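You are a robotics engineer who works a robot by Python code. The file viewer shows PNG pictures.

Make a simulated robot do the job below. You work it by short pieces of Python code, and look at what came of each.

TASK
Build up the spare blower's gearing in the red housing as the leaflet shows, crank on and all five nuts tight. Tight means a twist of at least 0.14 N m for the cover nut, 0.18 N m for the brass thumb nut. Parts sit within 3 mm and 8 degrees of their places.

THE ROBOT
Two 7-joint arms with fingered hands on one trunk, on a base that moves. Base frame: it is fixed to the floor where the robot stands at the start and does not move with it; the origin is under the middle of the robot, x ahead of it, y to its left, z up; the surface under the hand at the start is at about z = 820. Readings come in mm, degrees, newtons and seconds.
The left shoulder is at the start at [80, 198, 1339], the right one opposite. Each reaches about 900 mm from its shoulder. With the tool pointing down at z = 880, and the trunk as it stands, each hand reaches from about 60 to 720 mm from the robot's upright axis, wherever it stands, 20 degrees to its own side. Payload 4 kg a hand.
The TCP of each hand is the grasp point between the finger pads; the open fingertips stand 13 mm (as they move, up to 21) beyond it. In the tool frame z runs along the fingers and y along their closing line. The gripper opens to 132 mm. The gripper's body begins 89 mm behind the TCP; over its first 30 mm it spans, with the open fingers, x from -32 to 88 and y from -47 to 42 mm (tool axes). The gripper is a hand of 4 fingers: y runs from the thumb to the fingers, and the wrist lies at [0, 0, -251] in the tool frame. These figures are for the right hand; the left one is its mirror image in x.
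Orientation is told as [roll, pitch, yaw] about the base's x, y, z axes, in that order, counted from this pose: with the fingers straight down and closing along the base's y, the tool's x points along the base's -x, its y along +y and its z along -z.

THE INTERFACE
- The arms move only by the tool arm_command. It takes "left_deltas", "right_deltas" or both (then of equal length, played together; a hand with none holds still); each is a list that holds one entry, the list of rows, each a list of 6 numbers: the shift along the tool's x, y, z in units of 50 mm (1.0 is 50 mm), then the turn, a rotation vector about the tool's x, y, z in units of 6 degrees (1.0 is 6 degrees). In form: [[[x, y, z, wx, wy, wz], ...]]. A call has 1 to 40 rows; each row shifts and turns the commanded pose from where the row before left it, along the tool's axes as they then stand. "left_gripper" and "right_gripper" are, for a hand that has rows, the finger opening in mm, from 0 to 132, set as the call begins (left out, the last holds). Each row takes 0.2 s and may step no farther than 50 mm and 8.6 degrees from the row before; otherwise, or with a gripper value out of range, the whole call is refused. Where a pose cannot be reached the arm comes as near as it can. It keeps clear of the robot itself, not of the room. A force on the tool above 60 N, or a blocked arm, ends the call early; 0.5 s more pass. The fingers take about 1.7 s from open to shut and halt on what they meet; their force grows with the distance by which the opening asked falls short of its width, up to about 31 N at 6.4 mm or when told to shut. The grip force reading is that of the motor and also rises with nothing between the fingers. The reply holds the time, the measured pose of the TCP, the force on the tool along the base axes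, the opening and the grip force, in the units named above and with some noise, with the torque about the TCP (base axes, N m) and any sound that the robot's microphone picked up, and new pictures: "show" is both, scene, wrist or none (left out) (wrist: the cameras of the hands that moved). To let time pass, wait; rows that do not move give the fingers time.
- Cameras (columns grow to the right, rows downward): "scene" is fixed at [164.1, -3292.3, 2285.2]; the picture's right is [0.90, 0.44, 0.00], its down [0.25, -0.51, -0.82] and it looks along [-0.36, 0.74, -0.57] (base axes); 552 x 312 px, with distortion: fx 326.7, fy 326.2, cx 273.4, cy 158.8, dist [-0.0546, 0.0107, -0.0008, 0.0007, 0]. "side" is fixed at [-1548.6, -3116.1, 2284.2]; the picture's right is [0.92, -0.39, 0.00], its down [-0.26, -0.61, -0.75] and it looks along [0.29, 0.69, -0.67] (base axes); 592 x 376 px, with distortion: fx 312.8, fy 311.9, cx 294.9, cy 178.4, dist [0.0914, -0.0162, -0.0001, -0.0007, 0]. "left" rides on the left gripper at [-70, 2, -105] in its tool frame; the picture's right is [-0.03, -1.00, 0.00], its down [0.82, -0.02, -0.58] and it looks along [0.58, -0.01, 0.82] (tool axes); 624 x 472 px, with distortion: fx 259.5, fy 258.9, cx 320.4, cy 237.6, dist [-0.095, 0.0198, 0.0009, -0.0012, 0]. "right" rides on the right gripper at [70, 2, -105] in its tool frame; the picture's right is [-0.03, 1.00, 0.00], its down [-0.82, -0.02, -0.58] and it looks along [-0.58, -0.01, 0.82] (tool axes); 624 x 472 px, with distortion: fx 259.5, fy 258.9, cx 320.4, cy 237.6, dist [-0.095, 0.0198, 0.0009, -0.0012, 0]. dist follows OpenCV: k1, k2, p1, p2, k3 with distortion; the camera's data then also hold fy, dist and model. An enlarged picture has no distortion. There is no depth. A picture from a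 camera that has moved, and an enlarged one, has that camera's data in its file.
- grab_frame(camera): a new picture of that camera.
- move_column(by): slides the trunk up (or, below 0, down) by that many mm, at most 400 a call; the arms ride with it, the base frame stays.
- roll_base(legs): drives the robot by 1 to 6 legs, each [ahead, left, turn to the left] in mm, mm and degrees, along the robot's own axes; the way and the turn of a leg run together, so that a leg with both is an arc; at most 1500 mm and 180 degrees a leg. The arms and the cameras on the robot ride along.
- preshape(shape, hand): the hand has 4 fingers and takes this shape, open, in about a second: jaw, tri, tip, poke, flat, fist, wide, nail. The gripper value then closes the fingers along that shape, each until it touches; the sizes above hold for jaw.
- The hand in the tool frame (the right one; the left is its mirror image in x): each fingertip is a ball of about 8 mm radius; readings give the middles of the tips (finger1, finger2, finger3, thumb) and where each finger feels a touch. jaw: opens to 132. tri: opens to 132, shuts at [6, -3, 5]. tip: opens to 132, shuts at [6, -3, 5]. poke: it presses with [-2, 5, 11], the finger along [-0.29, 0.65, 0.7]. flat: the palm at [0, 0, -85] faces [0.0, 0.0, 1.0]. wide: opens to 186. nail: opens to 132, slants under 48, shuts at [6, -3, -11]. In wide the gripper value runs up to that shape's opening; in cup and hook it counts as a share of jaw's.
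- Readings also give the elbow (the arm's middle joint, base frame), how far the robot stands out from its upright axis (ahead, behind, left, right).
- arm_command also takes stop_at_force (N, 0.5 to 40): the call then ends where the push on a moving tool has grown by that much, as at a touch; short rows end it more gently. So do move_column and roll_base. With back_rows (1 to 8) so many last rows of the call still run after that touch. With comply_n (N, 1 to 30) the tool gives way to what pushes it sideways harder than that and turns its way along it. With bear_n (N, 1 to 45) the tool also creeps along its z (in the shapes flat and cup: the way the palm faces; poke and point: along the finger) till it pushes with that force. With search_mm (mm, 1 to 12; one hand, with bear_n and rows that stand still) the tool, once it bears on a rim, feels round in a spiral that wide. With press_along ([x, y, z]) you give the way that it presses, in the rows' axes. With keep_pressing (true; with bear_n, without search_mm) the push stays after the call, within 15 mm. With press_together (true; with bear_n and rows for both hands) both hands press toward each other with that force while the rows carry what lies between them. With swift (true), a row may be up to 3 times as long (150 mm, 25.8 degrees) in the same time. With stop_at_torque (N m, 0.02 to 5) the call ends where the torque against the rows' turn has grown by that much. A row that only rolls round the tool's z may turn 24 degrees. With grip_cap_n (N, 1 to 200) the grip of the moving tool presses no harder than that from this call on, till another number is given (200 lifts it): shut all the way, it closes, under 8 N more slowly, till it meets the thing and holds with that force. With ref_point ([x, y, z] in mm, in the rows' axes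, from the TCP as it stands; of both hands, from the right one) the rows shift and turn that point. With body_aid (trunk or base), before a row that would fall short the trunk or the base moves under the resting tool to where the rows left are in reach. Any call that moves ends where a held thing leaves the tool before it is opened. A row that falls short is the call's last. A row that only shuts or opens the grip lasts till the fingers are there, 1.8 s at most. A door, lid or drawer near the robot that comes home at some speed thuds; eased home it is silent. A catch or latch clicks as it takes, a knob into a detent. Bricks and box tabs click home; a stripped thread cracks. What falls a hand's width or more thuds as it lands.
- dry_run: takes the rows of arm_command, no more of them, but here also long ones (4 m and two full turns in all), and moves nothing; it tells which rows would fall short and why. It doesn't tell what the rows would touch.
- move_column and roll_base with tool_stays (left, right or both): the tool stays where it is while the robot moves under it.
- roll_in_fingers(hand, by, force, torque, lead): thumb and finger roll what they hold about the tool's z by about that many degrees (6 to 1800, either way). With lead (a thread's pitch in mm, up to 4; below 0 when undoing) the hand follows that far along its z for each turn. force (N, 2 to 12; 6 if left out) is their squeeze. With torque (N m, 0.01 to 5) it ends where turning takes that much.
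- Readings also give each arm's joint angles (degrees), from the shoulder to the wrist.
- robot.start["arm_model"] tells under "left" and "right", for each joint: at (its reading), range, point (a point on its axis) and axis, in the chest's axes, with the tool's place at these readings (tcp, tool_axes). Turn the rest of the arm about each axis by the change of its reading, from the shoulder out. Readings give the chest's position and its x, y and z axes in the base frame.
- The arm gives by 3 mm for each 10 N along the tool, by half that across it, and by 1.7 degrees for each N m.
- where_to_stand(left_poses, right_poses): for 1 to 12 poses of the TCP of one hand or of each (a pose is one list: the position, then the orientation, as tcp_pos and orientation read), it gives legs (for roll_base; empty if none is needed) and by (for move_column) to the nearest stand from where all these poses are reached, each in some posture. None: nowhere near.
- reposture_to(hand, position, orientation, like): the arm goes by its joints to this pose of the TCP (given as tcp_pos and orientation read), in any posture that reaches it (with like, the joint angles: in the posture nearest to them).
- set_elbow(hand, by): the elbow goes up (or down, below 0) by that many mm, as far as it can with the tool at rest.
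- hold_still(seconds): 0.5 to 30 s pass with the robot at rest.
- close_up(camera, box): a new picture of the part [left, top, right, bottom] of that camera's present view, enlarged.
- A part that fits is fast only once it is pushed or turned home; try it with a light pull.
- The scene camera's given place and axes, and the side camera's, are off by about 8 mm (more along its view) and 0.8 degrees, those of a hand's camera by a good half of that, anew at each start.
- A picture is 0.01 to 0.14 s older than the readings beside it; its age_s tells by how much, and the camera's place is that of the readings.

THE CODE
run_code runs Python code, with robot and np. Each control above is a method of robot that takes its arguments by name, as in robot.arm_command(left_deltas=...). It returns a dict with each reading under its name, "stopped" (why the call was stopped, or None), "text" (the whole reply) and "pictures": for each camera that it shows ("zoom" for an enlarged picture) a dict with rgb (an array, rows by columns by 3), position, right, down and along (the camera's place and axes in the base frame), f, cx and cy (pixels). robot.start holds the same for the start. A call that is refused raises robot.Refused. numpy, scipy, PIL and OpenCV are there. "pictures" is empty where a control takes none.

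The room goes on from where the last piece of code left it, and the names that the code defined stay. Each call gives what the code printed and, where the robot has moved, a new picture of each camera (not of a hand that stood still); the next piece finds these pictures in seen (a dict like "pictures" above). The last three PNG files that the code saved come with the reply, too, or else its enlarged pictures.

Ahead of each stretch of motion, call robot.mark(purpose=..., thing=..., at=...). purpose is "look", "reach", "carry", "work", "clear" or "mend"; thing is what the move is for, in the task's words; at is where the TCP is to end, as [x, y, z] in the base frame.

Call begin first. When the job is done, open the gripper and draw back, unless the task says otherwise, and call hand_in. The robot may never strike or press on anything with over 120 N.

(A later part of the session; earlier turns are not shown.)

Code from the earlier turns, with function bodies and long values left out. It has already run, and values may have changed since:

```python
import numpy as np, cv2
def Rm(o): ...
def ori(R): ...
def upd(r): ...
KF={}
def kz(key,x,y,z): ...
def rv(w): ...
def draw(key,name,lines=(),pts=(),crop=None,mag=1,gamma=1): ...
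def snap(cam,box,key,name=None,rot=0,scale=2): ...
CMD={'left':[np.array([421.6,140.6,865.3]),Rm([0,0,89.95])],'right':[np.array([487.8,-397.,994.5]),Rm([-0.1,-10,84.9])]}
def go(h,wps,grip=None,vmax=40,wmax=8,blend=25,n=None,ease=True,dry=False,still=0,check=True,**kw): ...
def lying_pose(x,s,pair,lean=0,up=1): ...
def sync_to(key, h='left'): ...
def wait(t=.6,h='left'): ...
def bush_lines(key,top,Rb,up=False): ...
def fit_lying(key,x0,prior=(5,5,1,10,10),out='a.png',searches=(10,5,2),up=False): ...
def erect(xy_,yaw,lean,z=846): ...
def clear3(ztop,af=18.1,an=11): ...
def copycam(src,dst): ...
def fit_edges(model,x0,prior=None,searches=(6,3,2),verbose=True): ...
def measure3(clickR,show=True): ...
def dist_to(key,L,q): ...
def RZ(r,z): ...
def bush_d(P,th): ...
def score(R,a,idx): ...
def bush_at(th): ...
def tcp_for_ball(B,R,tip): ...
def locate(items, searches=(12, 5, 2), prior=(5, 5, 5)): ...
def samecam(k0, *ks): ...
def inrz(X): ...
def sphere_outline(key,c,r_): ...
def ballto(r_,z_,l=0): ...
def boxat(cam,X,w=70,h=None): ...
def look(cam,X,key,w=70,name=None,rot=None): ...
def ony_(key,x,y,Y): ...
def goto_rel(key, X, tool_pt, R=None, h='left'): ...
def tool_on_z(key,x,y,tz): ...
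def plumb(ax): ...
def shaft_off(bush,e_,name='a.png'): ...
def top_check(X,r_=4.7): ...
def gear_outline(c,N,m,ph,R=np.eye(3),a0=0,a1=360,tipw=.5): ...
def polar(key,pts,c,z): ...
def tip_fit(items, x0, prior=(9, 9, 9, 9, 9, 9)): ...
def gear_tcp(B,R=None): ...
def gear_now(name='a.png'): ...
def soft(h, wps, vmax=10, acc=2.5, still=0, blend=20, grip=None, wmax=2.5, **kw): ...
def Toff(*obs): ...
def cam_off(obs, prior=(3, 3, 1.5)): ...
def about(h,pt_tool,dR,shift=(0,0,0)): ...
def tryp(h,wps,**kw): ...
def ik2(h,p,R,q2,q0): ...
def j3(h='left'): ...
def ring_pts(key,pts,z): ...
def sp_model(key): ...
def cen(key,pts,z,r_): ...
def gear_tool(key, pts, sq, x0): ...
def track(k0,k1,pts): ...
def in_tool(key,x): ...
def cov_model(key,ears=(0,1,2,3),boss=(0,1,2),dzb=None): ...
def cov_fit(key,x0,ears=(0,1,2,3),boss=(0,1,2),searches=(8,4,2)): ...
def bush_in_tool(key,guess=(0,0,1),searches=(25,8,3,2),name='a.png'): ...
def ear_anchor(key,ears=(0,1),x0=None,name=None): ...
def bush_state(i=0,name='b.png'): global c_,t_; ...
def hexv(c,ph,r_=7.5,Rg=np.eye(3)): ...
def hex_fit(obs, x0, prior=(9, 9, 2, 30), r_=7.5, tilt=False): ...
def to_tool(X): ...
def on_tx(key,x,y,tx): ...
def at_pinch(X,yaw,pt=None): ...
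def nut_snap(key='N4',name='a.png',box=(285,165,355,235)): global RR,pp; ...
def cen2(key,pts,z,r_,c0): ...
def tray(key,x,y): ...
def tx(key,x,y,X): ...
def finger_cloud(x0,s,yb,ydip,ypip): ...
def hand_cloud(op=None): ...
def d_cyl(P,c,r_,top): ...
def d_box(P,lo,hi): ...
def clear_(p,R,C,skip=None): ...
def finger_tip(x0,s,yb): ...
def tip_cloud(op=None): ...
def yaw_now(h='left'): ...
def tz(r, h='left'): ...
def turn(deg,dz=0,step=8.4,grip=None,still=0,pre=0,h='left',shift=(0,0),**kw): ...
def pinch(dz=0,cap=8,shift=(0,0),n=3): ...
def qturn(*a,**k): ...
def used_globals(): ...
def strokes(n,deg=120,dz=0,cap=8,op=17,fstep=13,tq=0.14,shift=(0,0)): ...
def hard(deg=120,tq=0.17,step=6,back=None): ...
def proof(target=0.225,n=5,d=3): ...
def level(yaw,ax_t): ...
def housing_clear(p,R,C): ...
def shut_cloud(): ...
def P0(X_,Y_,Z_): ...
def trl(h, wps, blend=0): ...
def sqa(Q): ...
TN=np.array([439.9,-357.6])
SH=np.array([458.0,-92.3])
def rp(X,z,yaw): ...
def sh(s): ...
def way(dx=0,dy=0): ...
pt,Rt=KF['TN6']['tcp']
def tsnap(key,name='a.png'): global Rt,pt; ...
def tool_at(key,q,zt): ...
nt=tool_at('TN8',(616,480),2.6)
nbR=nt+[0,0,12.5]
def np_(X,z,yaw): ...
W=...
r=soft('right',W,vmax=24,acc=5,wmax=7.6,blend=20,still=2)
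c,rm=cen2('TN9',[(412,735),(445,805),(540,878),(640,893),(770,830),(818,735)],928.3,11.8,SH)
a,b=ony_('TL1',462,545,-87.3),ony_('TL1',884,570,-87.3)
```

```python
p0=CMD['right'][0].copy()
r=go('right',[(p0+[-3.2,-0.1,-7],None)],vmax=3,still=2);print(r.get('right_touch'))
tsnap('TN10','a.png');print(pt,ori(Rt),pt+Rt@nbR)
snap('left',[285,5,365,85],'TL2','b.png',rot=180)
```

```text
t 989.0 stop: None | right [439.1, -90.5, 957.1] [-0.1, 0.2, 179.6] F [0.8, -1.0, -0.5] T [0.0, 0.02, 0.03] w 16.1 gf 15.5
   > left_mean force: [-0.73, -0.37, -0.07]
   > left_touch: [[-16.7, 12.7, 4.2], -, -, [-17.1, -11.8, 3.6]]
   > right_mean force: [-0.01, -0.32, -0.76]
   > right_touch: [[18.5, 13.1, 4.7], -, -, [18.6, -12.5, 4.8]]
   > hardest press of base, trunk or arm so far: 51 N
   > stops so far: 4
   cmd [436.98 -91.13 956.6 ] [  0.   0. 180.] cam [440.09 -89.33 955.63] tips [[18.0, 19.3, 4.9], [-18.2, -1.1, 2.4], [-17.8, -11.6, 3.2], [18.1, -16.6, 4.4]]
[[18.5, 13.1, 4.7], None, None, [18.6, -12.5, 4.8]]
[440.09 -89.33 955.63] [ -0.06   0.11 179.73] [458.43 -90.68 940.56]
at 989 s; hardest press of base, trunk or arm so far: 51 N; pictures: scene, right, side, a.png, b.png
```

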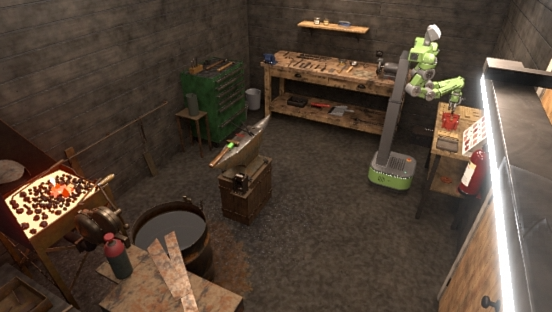

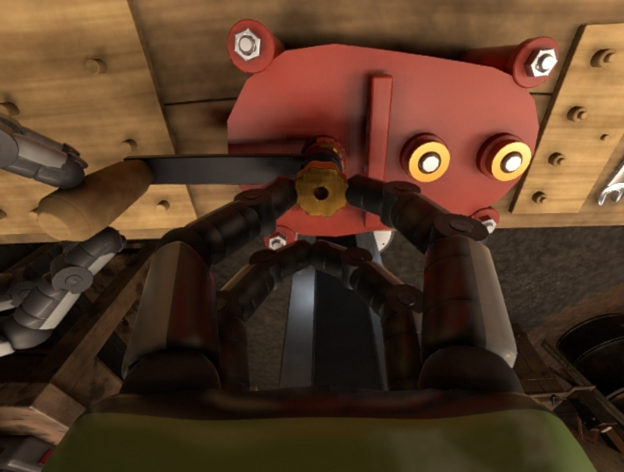

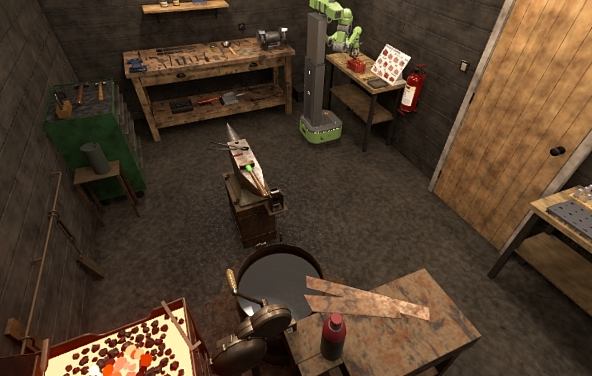

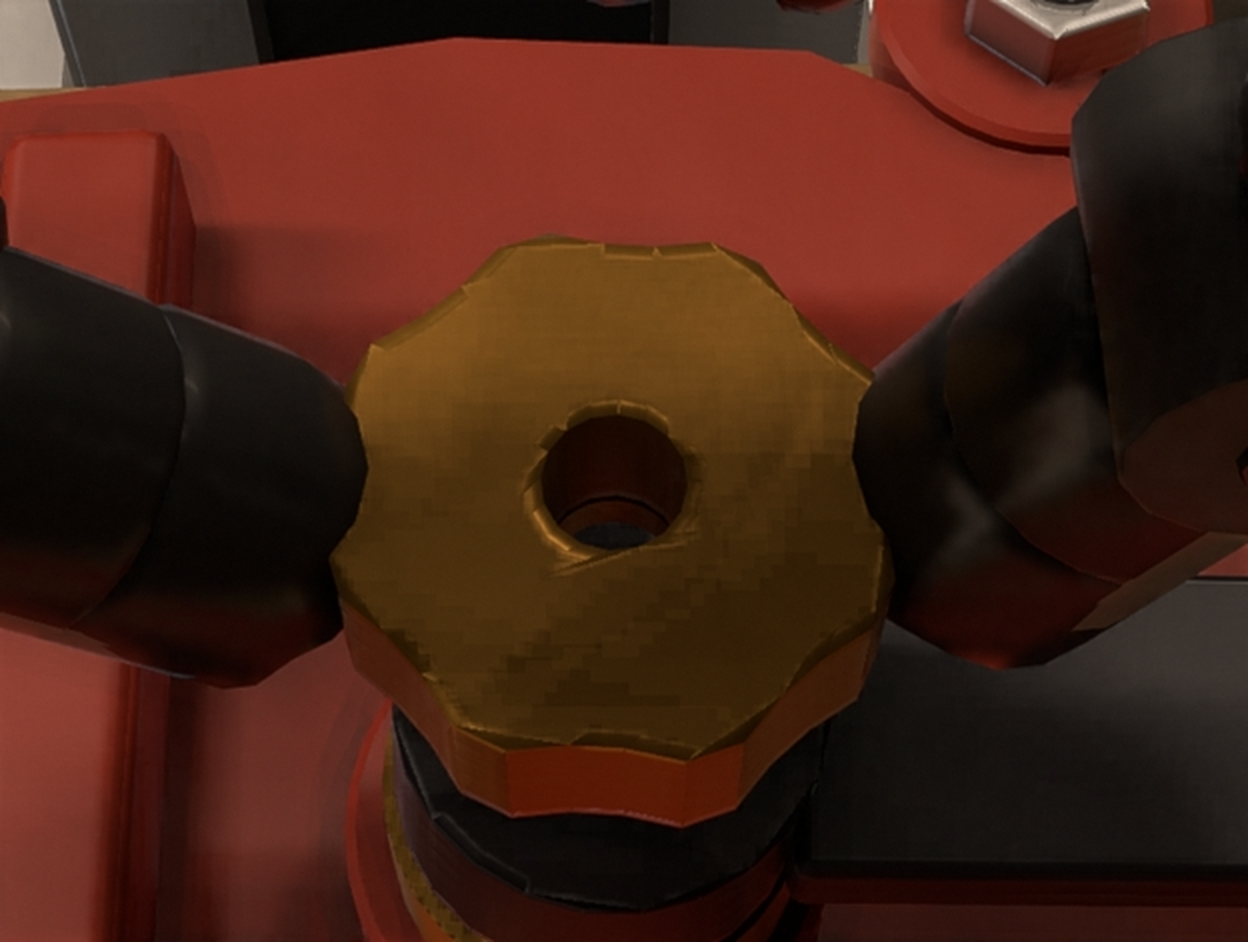

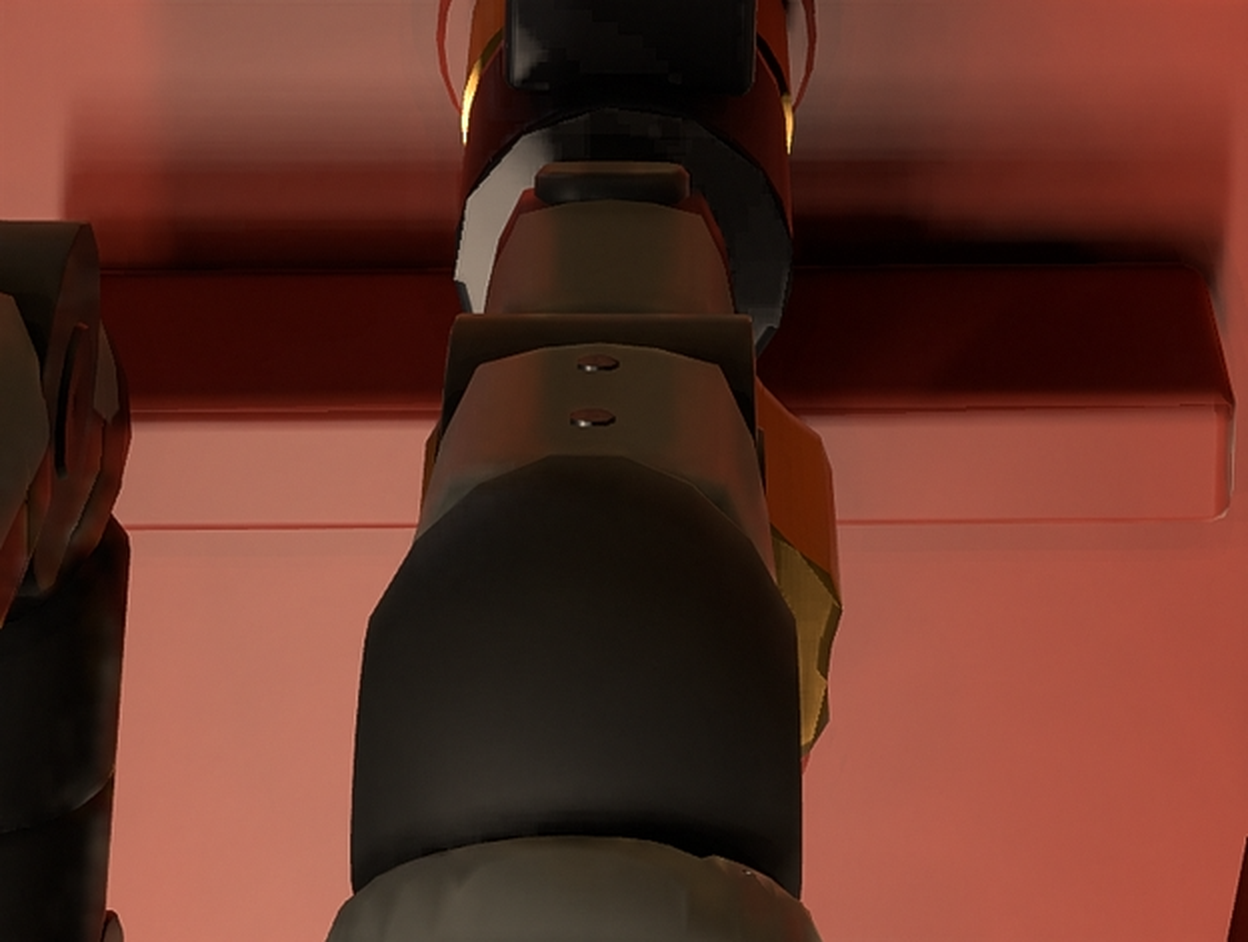

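```python
for z in(926,928.3): print(z,cen2('TN10',[(394,730),(432,812),(527,892),(640,911),(770,845),(824,745)],z,11.8,SH))
print('bush',cen2('TN10',[(384,760),(388,820),(410,885),(455,936)],914.5,13,SH),'nut',pt+Rt@nbR)
print('hub (left cam)',ony_('TL2',624,258,-92.3))
a,b=ony_('TL2',426,445,-87.3),ony_('TL2',832,465,-87.3);print(a,b,(a+b)/2,'right edge',ony_('TL2',843,607,-87.3))
```

```text
926 (array([458.16, -90.86]), np.float64(0.18))
928.3 (array([458.79, -90.87]), np.float64(0.2))
bush (array([458.19, -91.13]), np.float64(0.11)) nut [458.43 -90.68 940.56]
hub (left cam) [455.92 -92.3  924.9 ]
[443.67 -87.3  943.75] [469.47 -87.3  945.3 ] [456.57 -87.3  944.52] right edge [469.57 -87.3  954.34]
at 989 s; hardest press of base, trunk or arm so far: 51 N; pictures: none, as the robot has not moved
```

```python
p0=CMD['right'][0].copy()
r=go('right',[(p0+[-0.4,-0.35,-2],None),(p0+[-0.4,-0.35,-9.5],None)],vmax=1.2,blend=1,still=2,stop_at_force=2);print(r.get('right_touch'))
tsnap('TN11','a.png');print(pt,ori(Rt),pt+Rt@nbR)
snap('left',[285,5,365,85],'TL3','b.png',rot=180)
```

```text
t 991.6 stop: None | right [438.4, -91.6, 948.4] [-0.1, 0.2, 179.6] F [0.0, -0.2, -1.3] T [-0.01, 0.03, -0.01] w 15.7 gf 16.0
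   > left_mean force: [-0.07, -0.14, 0.04]
   > left_touch: [[-16.8, 12.7, 4.4], -, -, [-17.3, -11.7, 4.3]]
   > right_mean force: [-0.29, -0.06, -1.21]
   > right_touch: [[17.8, 14.4, 5.1], -, -, [18.9, -11.6, 4.9]]
   > hardest press of base, trunk or arm so far: 51 N
   > stops so far: 4
   cmd [436.58 -91.48 947.1 ] [  0.   0. 180.] cam [439.43 -87.66 946.87] tips [[18.0, 19.3, 4.9], [-18.2, -1.1, 2.4], [-17.8, -11.6, 3.2], [18.1, -16.6, 4.4]]
[[17.8, 14.4, 5.1], None, None, [18.9, -11.6, 4.9]]
[439.43 -87.66 946.87] [ -0.06   0.06 179.67] [457.75 -89.02 931.79]
at 992 s; hardest press of base, trunk or arm so far: 51 N; pictures: scene, right, side, a.png, b.png
```

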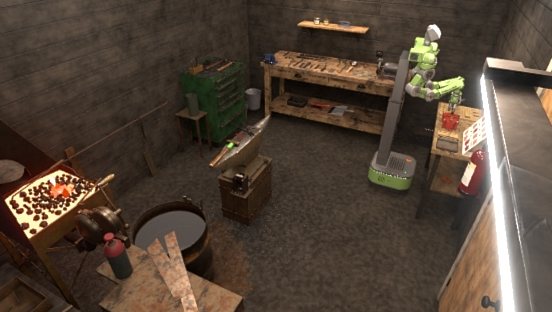

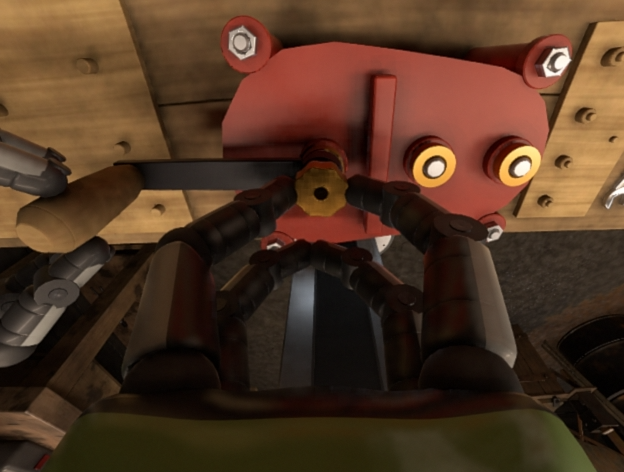

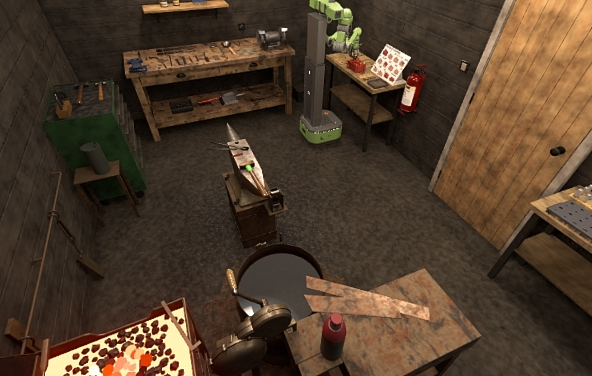

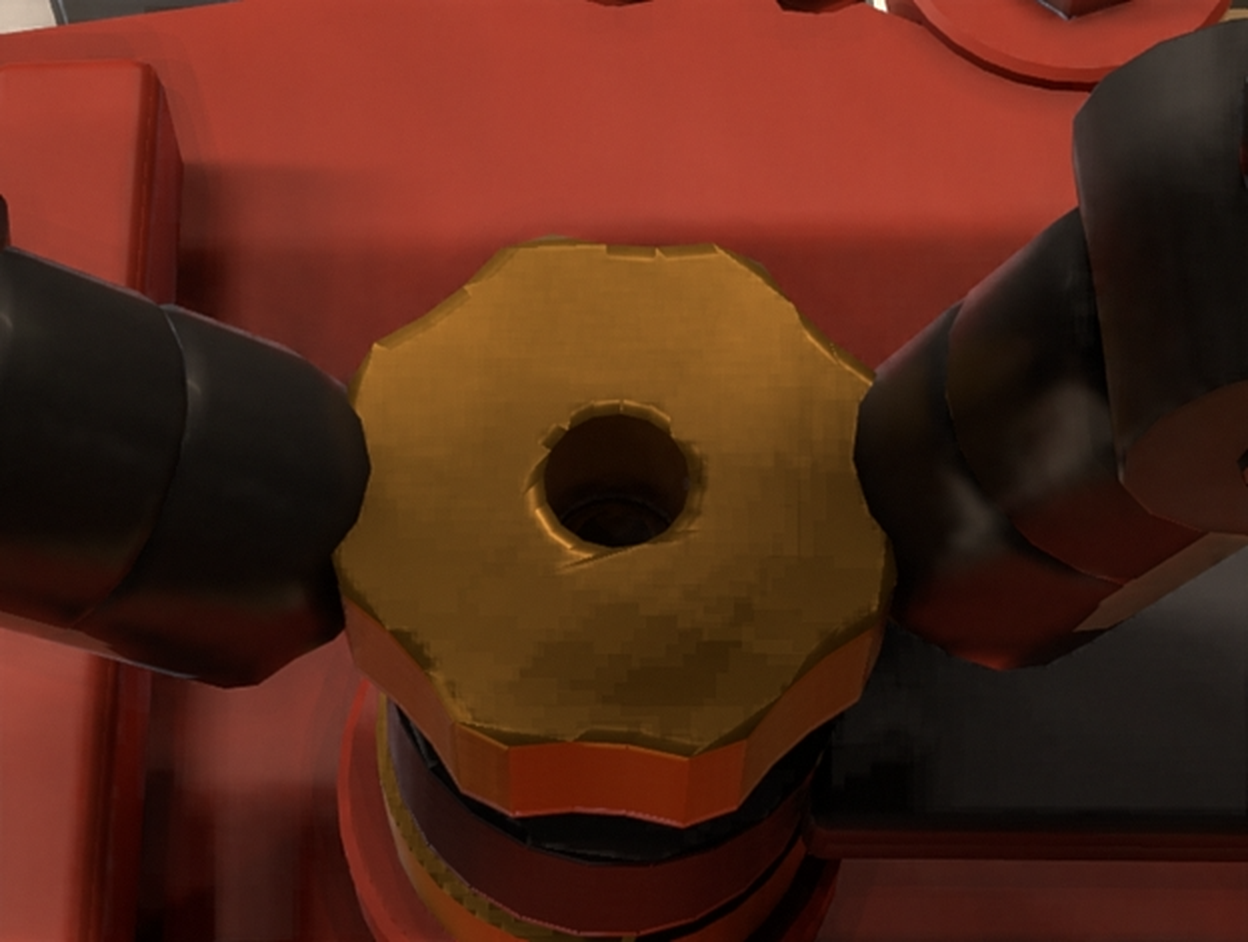

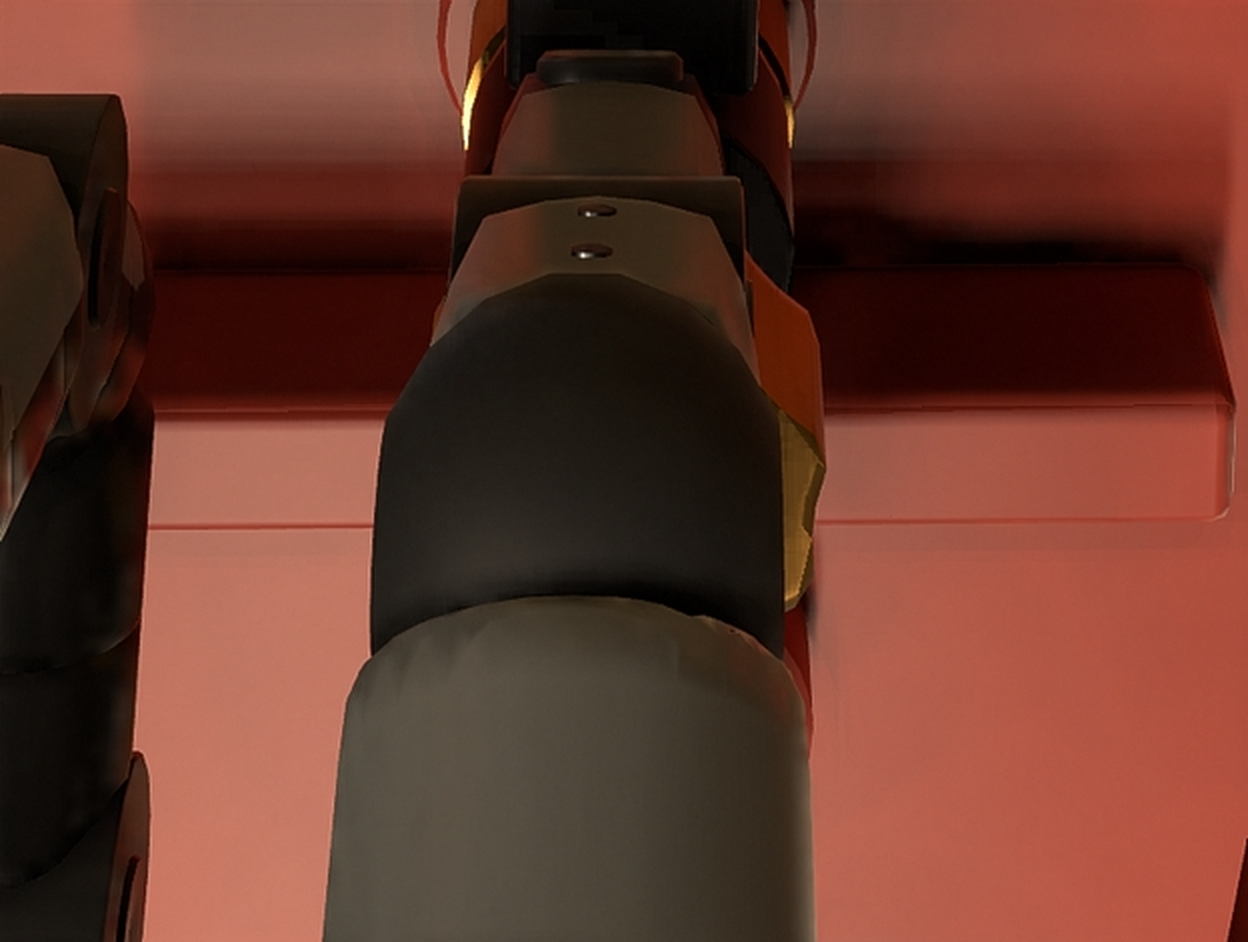

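```python
print('hub (left cam)',ony_('TL3',624,258,-92.3))
a,b=ony_('TL3',435,315,-87.3),ony_('TL3',818,335,-87.3);print(a,b,(a+b)/2,'right edge',ony_('TL3',826,467,-87.3))
for z in(926,928.3): print(z,cen2('TN11',[(400,712),(440,780),(525,843),(640,865),(770,808)],z,11.8,SH))
print('bush',cen2('TN11',[(378,720),(382,790),(410,865),(470,920)],914.5,13,SH),'nut',pt+Rt@nbR)
draw('TN11','a.png',crop=(500,380,740,600),mag=4,gamma=0.45)
```

```text
hub (left cam) [455.84 -92.3  924.9 ]
[443.32 -87.3  934.35] [469.02 -87.3  936.06] [456.17 -87.3  935.2 ] right edge [468.99 -87.3  945.43]
926 (array([457.85, -88.88]), np.float64(0.11))
928.3 (array([458.54, -88.84]), np.float64(0.14))
bush (array([458.52, -89.23]), np.float64(0.18)) nut [457.75 -89.02 931.79]
at 992 s; hardest press of base, trunk or arm so far: 51 N; pictures: a.png
```

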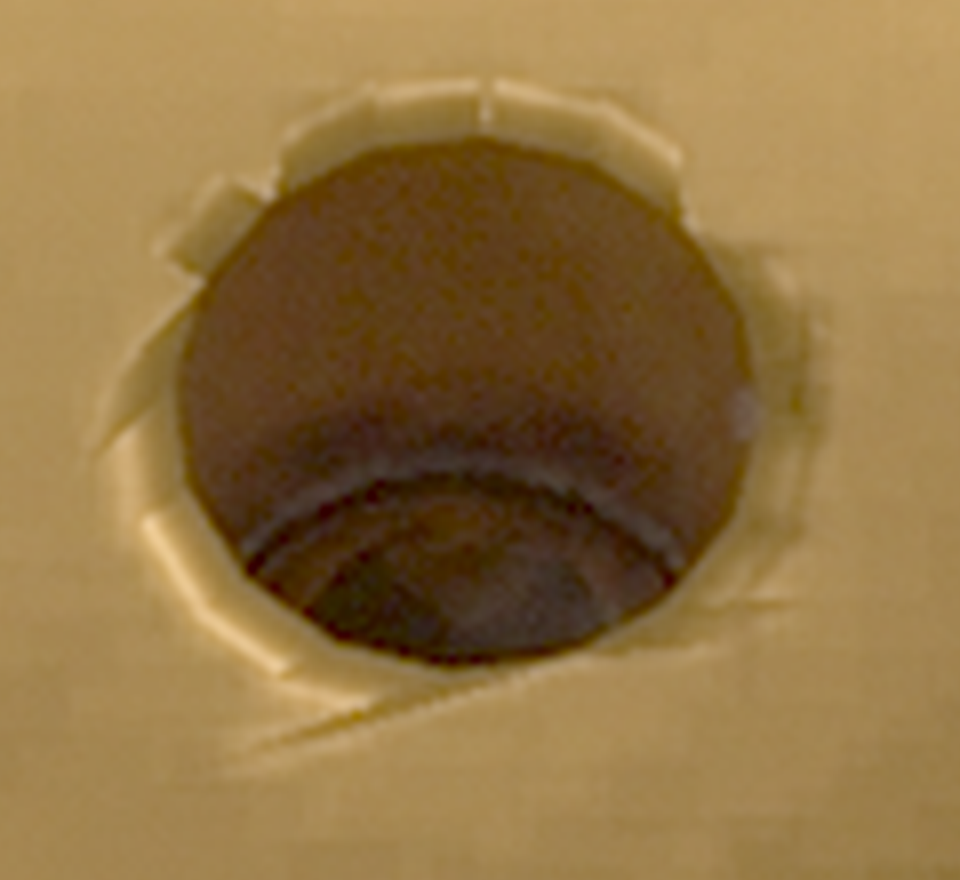

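```python
AXr=np.array([18.3,1.1,0.])
def tzr(r):
    F=np.array(r['right_wrist_force']);Tq=np.array(r['right_ft_torque']);d=CMD['right'][1]@AXr
    return (Tq-np.cross(d/1000,F))[2]
def rturn(deg,dz=0,step=8.4,grip=None,still=0,pre=0,shift=(0,0),**kw):
    h='right';n=int(np.ceil(abs(deg)/step));v=np.ones(n)
    if n>=6 and n+1+pre+still<=40: v=np.r_[.5,np.ones(n-1),.5]
    v/=v.sum();p0,Rs=CMD[h];c=p0+Rs@AXr;rows=[[0.]*6]*pre;Rk=Rs;m=min(3,len(v))
    for i,a in enumerate(v):
        d=np.array([shift[0]/m*(i<m),shift[1]/m*(i<m),-dz*a]);rows=rows+[[float(q) for q in Rk.T@d/50]+[0.,0.,float(deg*a/6)]];Rk=Rk@rv([0,0,deg*a])
    rows=rows+[[0.]*6]*still
    a={'right_deltas':[rows]}
    if grip is not None: a['right_gripper']=float(grip)
    r=upd(robot.arm_command(**a,ref_point=[float(q) for q in AXr],**kw));c=c+[*shift,0];done=abs(deg)
    if r['stopped'] or 'out of reach' in r['text']:
        yw=r['right_orientation'][2];Rn=Rm([0,0,yw]);done=((ori(Rs)[2]-yw)*np.sign(deg))%360
        if done>abs(deg)+10: done-=360
        c=c-[0,0,dz*done/abs(deg)]
    else: Rn=Rs@rv([0,0,deg]);c=c-[0,0,dz]
    CMD[h]=[c-Rn@AXr,Rn];ax=np.array(r['right_tcp_pos'])+Rm(r['right_orientation'])@AXr
    snd=[l for l in r['text'].split('\n') if any(w in l for w in('sound','heard','leant','out of reach'))]
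    print('t',r['t'],'done %.0f'%done,'yaw',r['right_orientation'][2],'tz %.3f'%tzr(r),'F',r['right_wrist_force'],'axis',ax.round(1),'w',r['right_width'],'gf',r['right_finger_force'],r.get('right_touch'),'| L',r['left_wrist_force'],r['stopped'],snd);return r
c=CMD['right'][0]+CMD['right'][1]@AXr
print(sh(trl('right',[(c-Rm([0,0,y])@AXr,Rm([0,0,y])) for y in np.arange(170,-131,-10)])))
robot.mark(purpose='work',thing='brass thumb nut',at=[458,-110,940])
r=rturn(270,1.2,step=8.4,stop_at_torque=0.15)
tsnap('TN12','a.png');print(pt,ori(Rt),pt+Rt@nbR)
snap('left',[285,5,365,85],'TL4','b.png',rot=0)
```

```text
row 31 (row 31: joint 6, 7 at its end (1 is at the shoulder); short by 4.0 mm and 8.0 degrees)
t 998.8 done 270 yaw -90.2 tz 0.056 F [0.2, -1.7, -1.7] axis [458.  -92.7 946.7] w 15.1 gf 16.1 [[17.8, 14.7, 4.7], None, None, [19.6, -11.6, 4.7]] | L [-0.3, 0.3, -0.5] None []
[ 455.19 -107.5   947.12] [ -0.21   0.11 -89.99] [456.4  -89.15 932.04]
at 999 s; hardest press of base, trunk or arm so far: 51 N; pictures: scene, right, side, a.png, b.png
```

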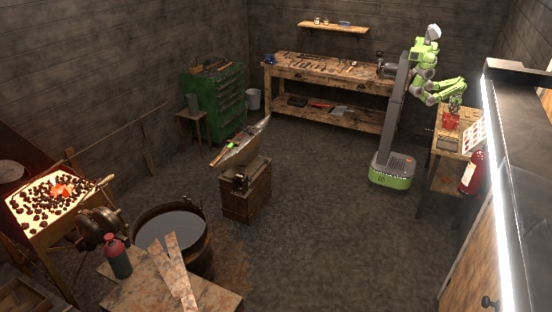

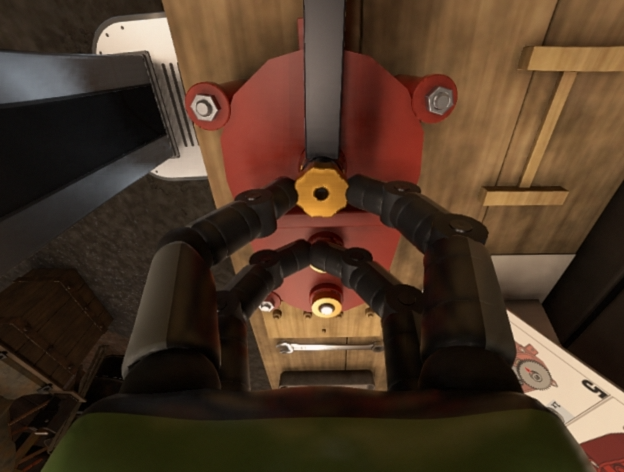

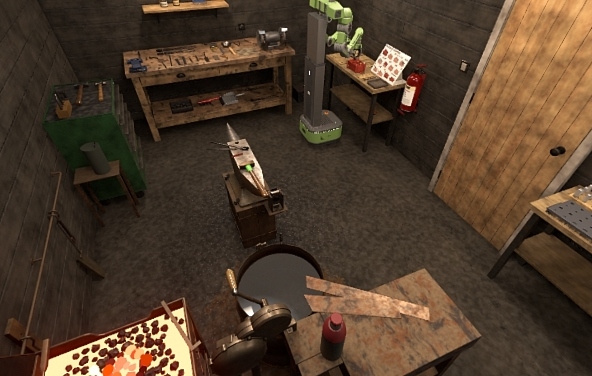

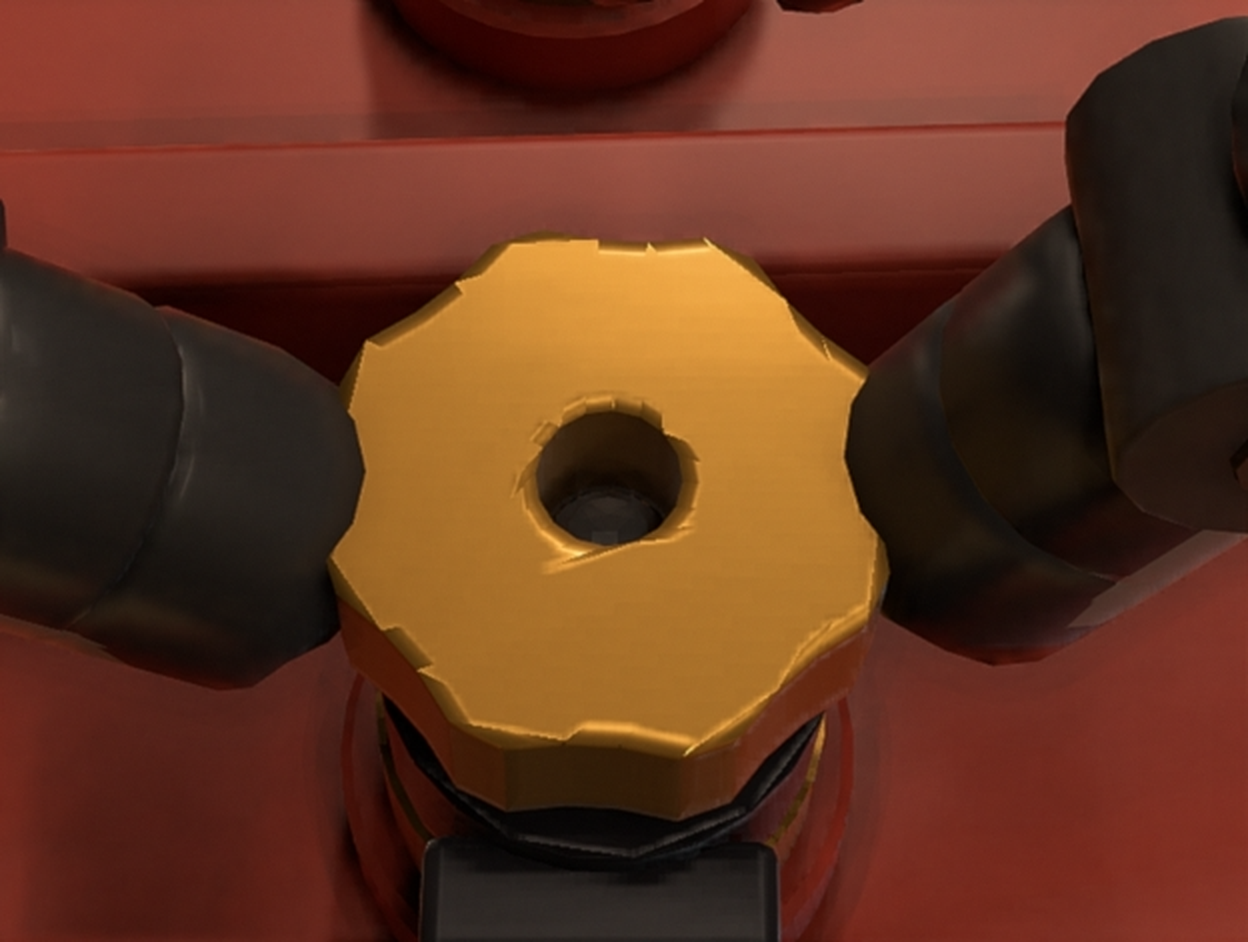

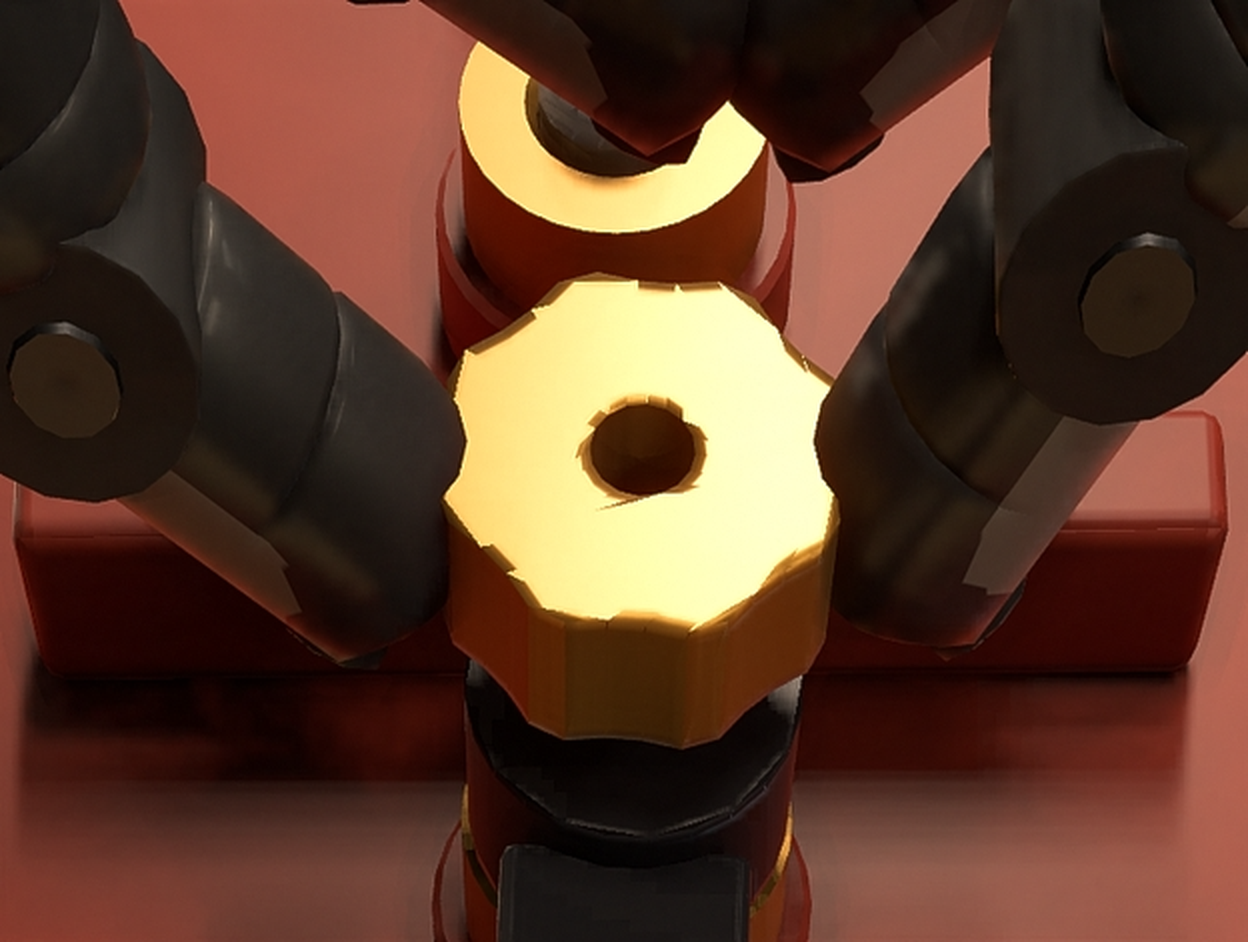

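```python
def nut_h(key,q): return (ony_(key,*q,-92.3)-ony_(key,623,683,-92.3)).round(2)
print('nut top over hub top',nut_h('TL4',(642,450)))
def rstrokes(n,dz=0.6,dzb=0,cap=12,op=33,tq=0.13,shift=(0,0),deg=270):
    for i in range(n):
        r=rturn(-deg,dzb if i==0 else 0,step=18,grip=op,pre=1,swift=True,shift=shift if i==0 else (0,0))
        if r['stopped'] or r.get('right_touch'): print('!! check (back)');return False
        r=rturn(deg,dz,step=13,grip=0,grip_cap_n=cap,pre=2,swift=True,stop_at_torque=tq)
        t_=r.get('right_touch')
        if r['stopped'] or not t_ or t_[0] is None or t_[3] is None or np.linalg.norm(r['right_wrist_force'])>9: print('!! check');return False
    return True
ok=rstrokes(2,dz=0.75,dzb=1.8,shift=(0,-0.2))
tsnap('TN13','a.png');print(pt,ori(Rt),pt+Rt@nbR)
snap('left',[285,5,365,85],'TL5','b.png',rot=0)
```

```text
nut top over hub top [-0.92  0.   17.49]
t 1003.5 done 270 yaw 180.0 tz -0.006 F [0.5, 0.3, 0.0] axis [456.9 -92.3 945.3] w 31.8 gf 0.2 None | L [1.4, 0.3, 0.7] None []
t 1009.1 done 270 yaw -90.6 tz -0.003 F [-0.1, 1.0, -0.1] axis [457.6 -92.1 944.7] w 14.9 gf 11.9 [[17.9, 14.2, 5.4], None, None, [18.0, -11.7, 5.1]] | L [0.4, -0.9, 0.4] None []
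t 1013.8 done 270 yaw 179.8 tz -0.003 F [-0.4, 0.2, 1.1] axis [457.1 -91.6 944.1] w 33.2 gf 0.0 None | L [0.2, 1.0, 0.2] None []
t 1019.6 done 270 yaw -90.5 tz 0.052 F [1.1, -1.4, -0.2] axis [456.7 -92.5 944.7] w 13.3 gf 5.7 [[17.9, 14.5, 5.2], None, None, [18.4, -12.6, 4.6]] | L [0.4, 0.5, -0.3] None []
[ 455.75 -107.77  943.96] [  0.17  -0.1  -90.35] [457.18 -89.49 928.83]
at 1020 s; hardest press of base, trunk or arm so far: 51 N; pictures: scene, side, a.png, b.png
```

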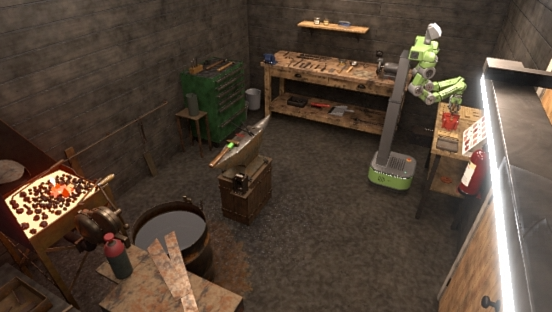

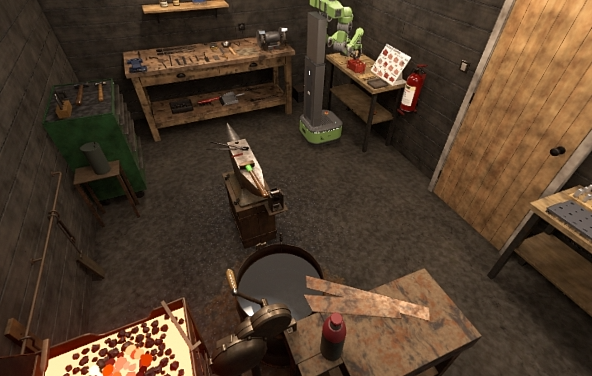

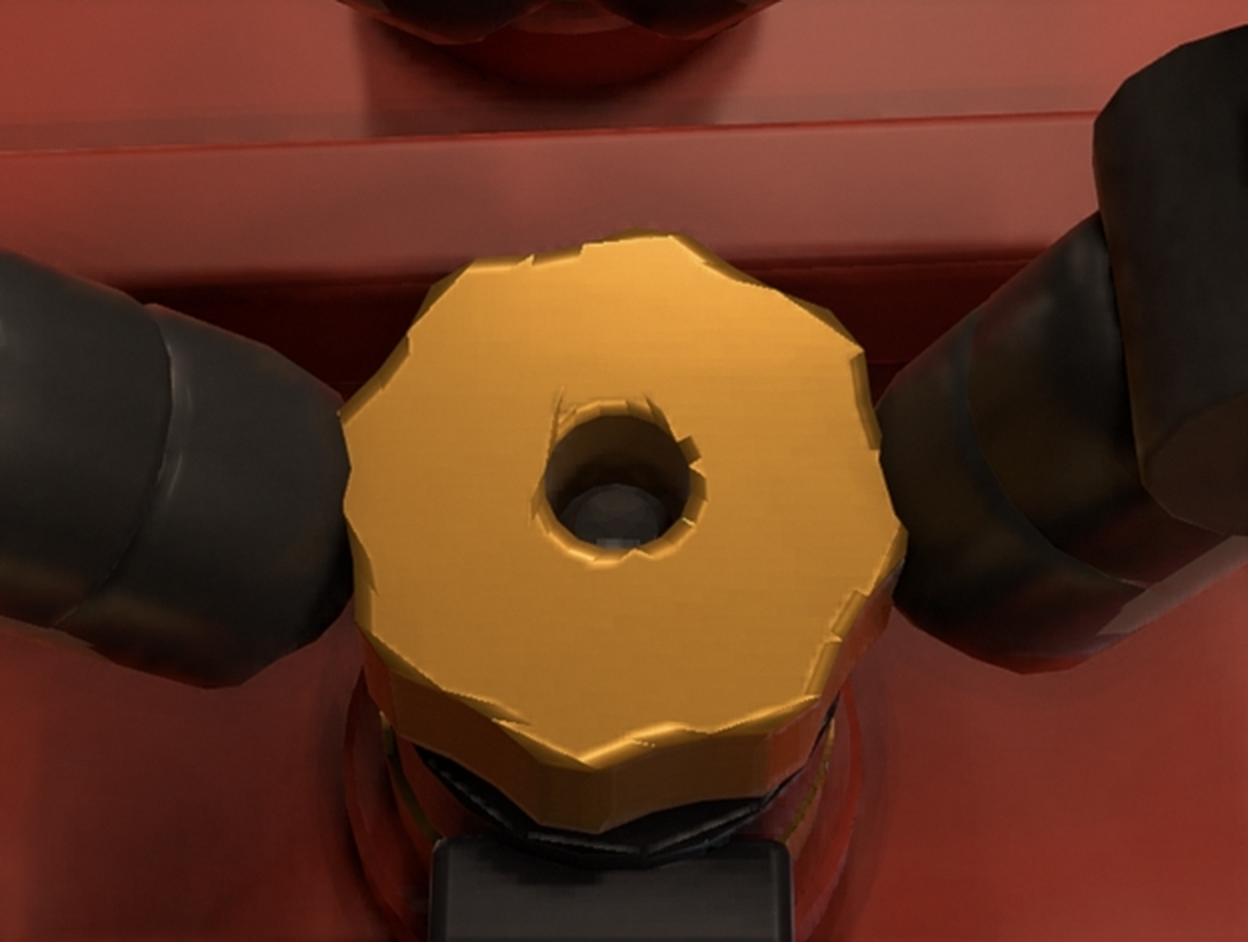

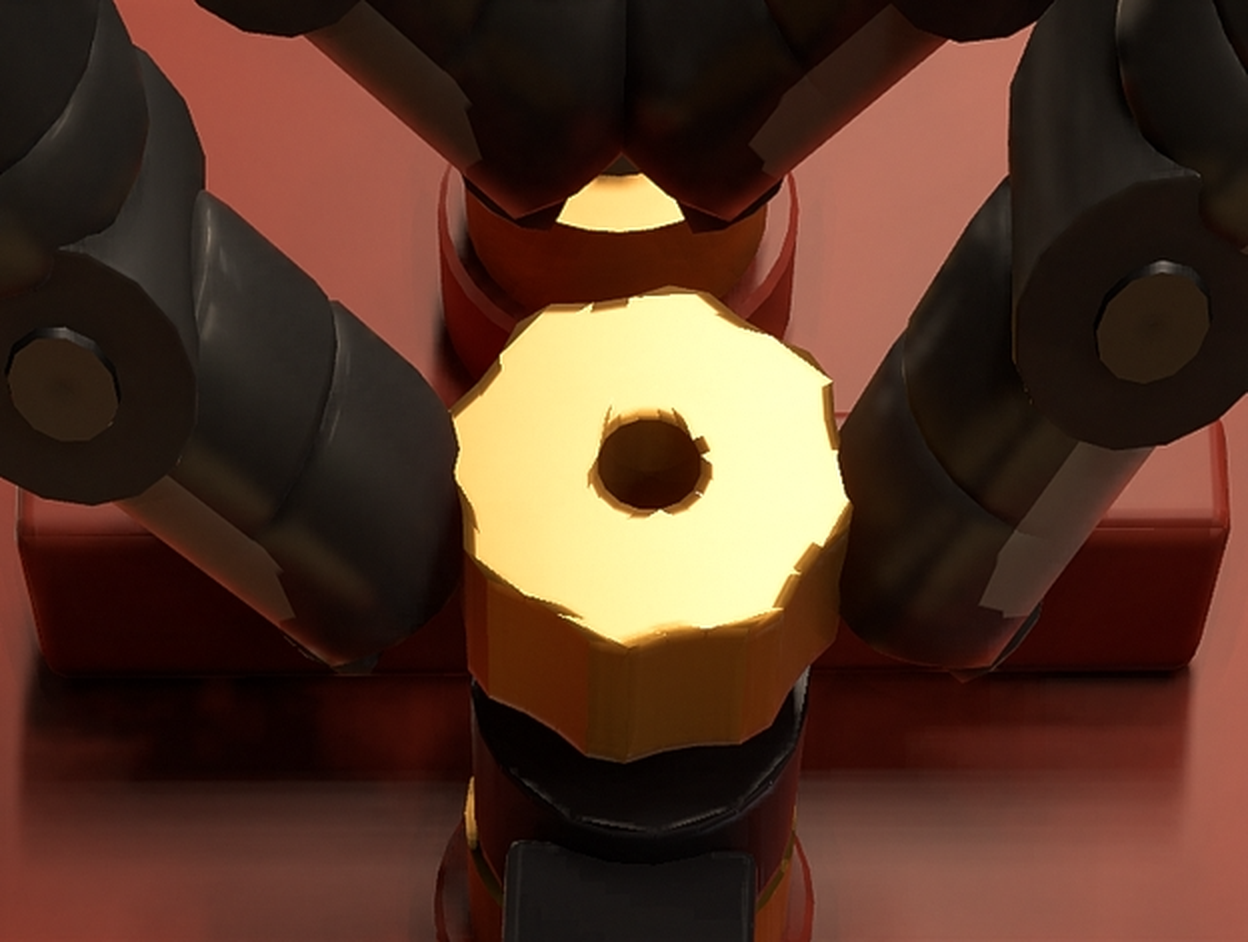

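```python
print('nut top over hub top',nut_h('TL5',(651,464)))
def rstrokes(n,dz=0.6,dzb=0,cap=12,op=33,tq=0.13,shift=(0,0),deg=270):
    for i in range(n):
        r=rturn(-deg,dzb if i==0 else 0,step=18,grip=op,pre=1,swift=True,shift=shift if i==0 else (0,0))
        if r['stopped'] or r.get('right_touch'): print('!! check (back)');return False
        r=rturn(deg,dz,step=13,grip=0,grip_cap_n=cap,pre=3,swift=True,stop_at_torque=tq)
        t_=r.get('right_touch')
        if r['stopped'] or not t_ or t_[0] is None or t_[3] is None or np.linalg.norm(r['right_wrist_force'])>9: print('!! check');return False
    return True
ok=rstrokes(3,dz=0.5,cap=16,shift=(0.7,-0.2),tq=0.14)
tsnap('TN14','a.png');print(pt,ori(Rt),pt+Rt@nbR)
snap('left',[285,5,365,85],'TL6','b.png',rot=0)
```

```text
nut top over hub top [-1.53  0.   16.53]
t 1024.5 done 270 yaw 179.6 tz 0.008 F [-0.6, 0.7, -0.2] axis [459.2 -91.9 945. ] w 32.7 gf 0.1 None | L [0.1, 0.0, -0.3] None []
t 1030.6 done 270 yaw -90.4 tz 0.034 F [-0.7, 2.5, 0.3] axis [457.2 -92.9 944.9] w 13.7 gf 16.1 [[19.0, 13.8, 5.6], None, None, [18.5, -11.9, 5.1]] | L [-0.1, -1.0, 1.0] None []
t 1035.4 done 270 yaw 179.5 tz -0.012 F [-0.3, 0.1, -0.1] axis [457.  -91.6 945.4] w 34.0 gf 0.1 None | L [-0.1, 0.2, -0.7] None []
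t 1041.3 done 270 yaw -90.8 tz 0.009 F [0.0, 1.3, 0.6] axis [457.5 -92.  944.8] w 13.4 gf 16.1 [[18.3, 13.5, 5.2], None, None, [18.7, -12.2, 4.5]] | L [0.2, -0.5, 0.6] None []
t 1046.2 done 270 yaw 179.6 tz -0.031 F [-0.1, 0.6, -0.6] axis [458.2 -91.4 945.1] w 32.7 gf 0.0 None | L [0.2, 0.2, -0.4] None []
t 1052.0 done 270 yaw -90.7 tz 0.056 F [-0.6, 2.3, -0.1] axis [457.8 -91.1 944.8] w 14.1 gf 16.1 [[19.3, 13.7, 4.6], None, None, [17.6, -11.7, 5.5]] | L [-0.1, -0.5, 0.8] None []
[ 456.86 -107.59  945.54] [  0.09  -0.33 -90.64] [458.36 -89.38 930.34]
at 1052 s; hardest press of base, trunk or arm so far: 51 N; pictures: scene, side, a.png, b.png
```

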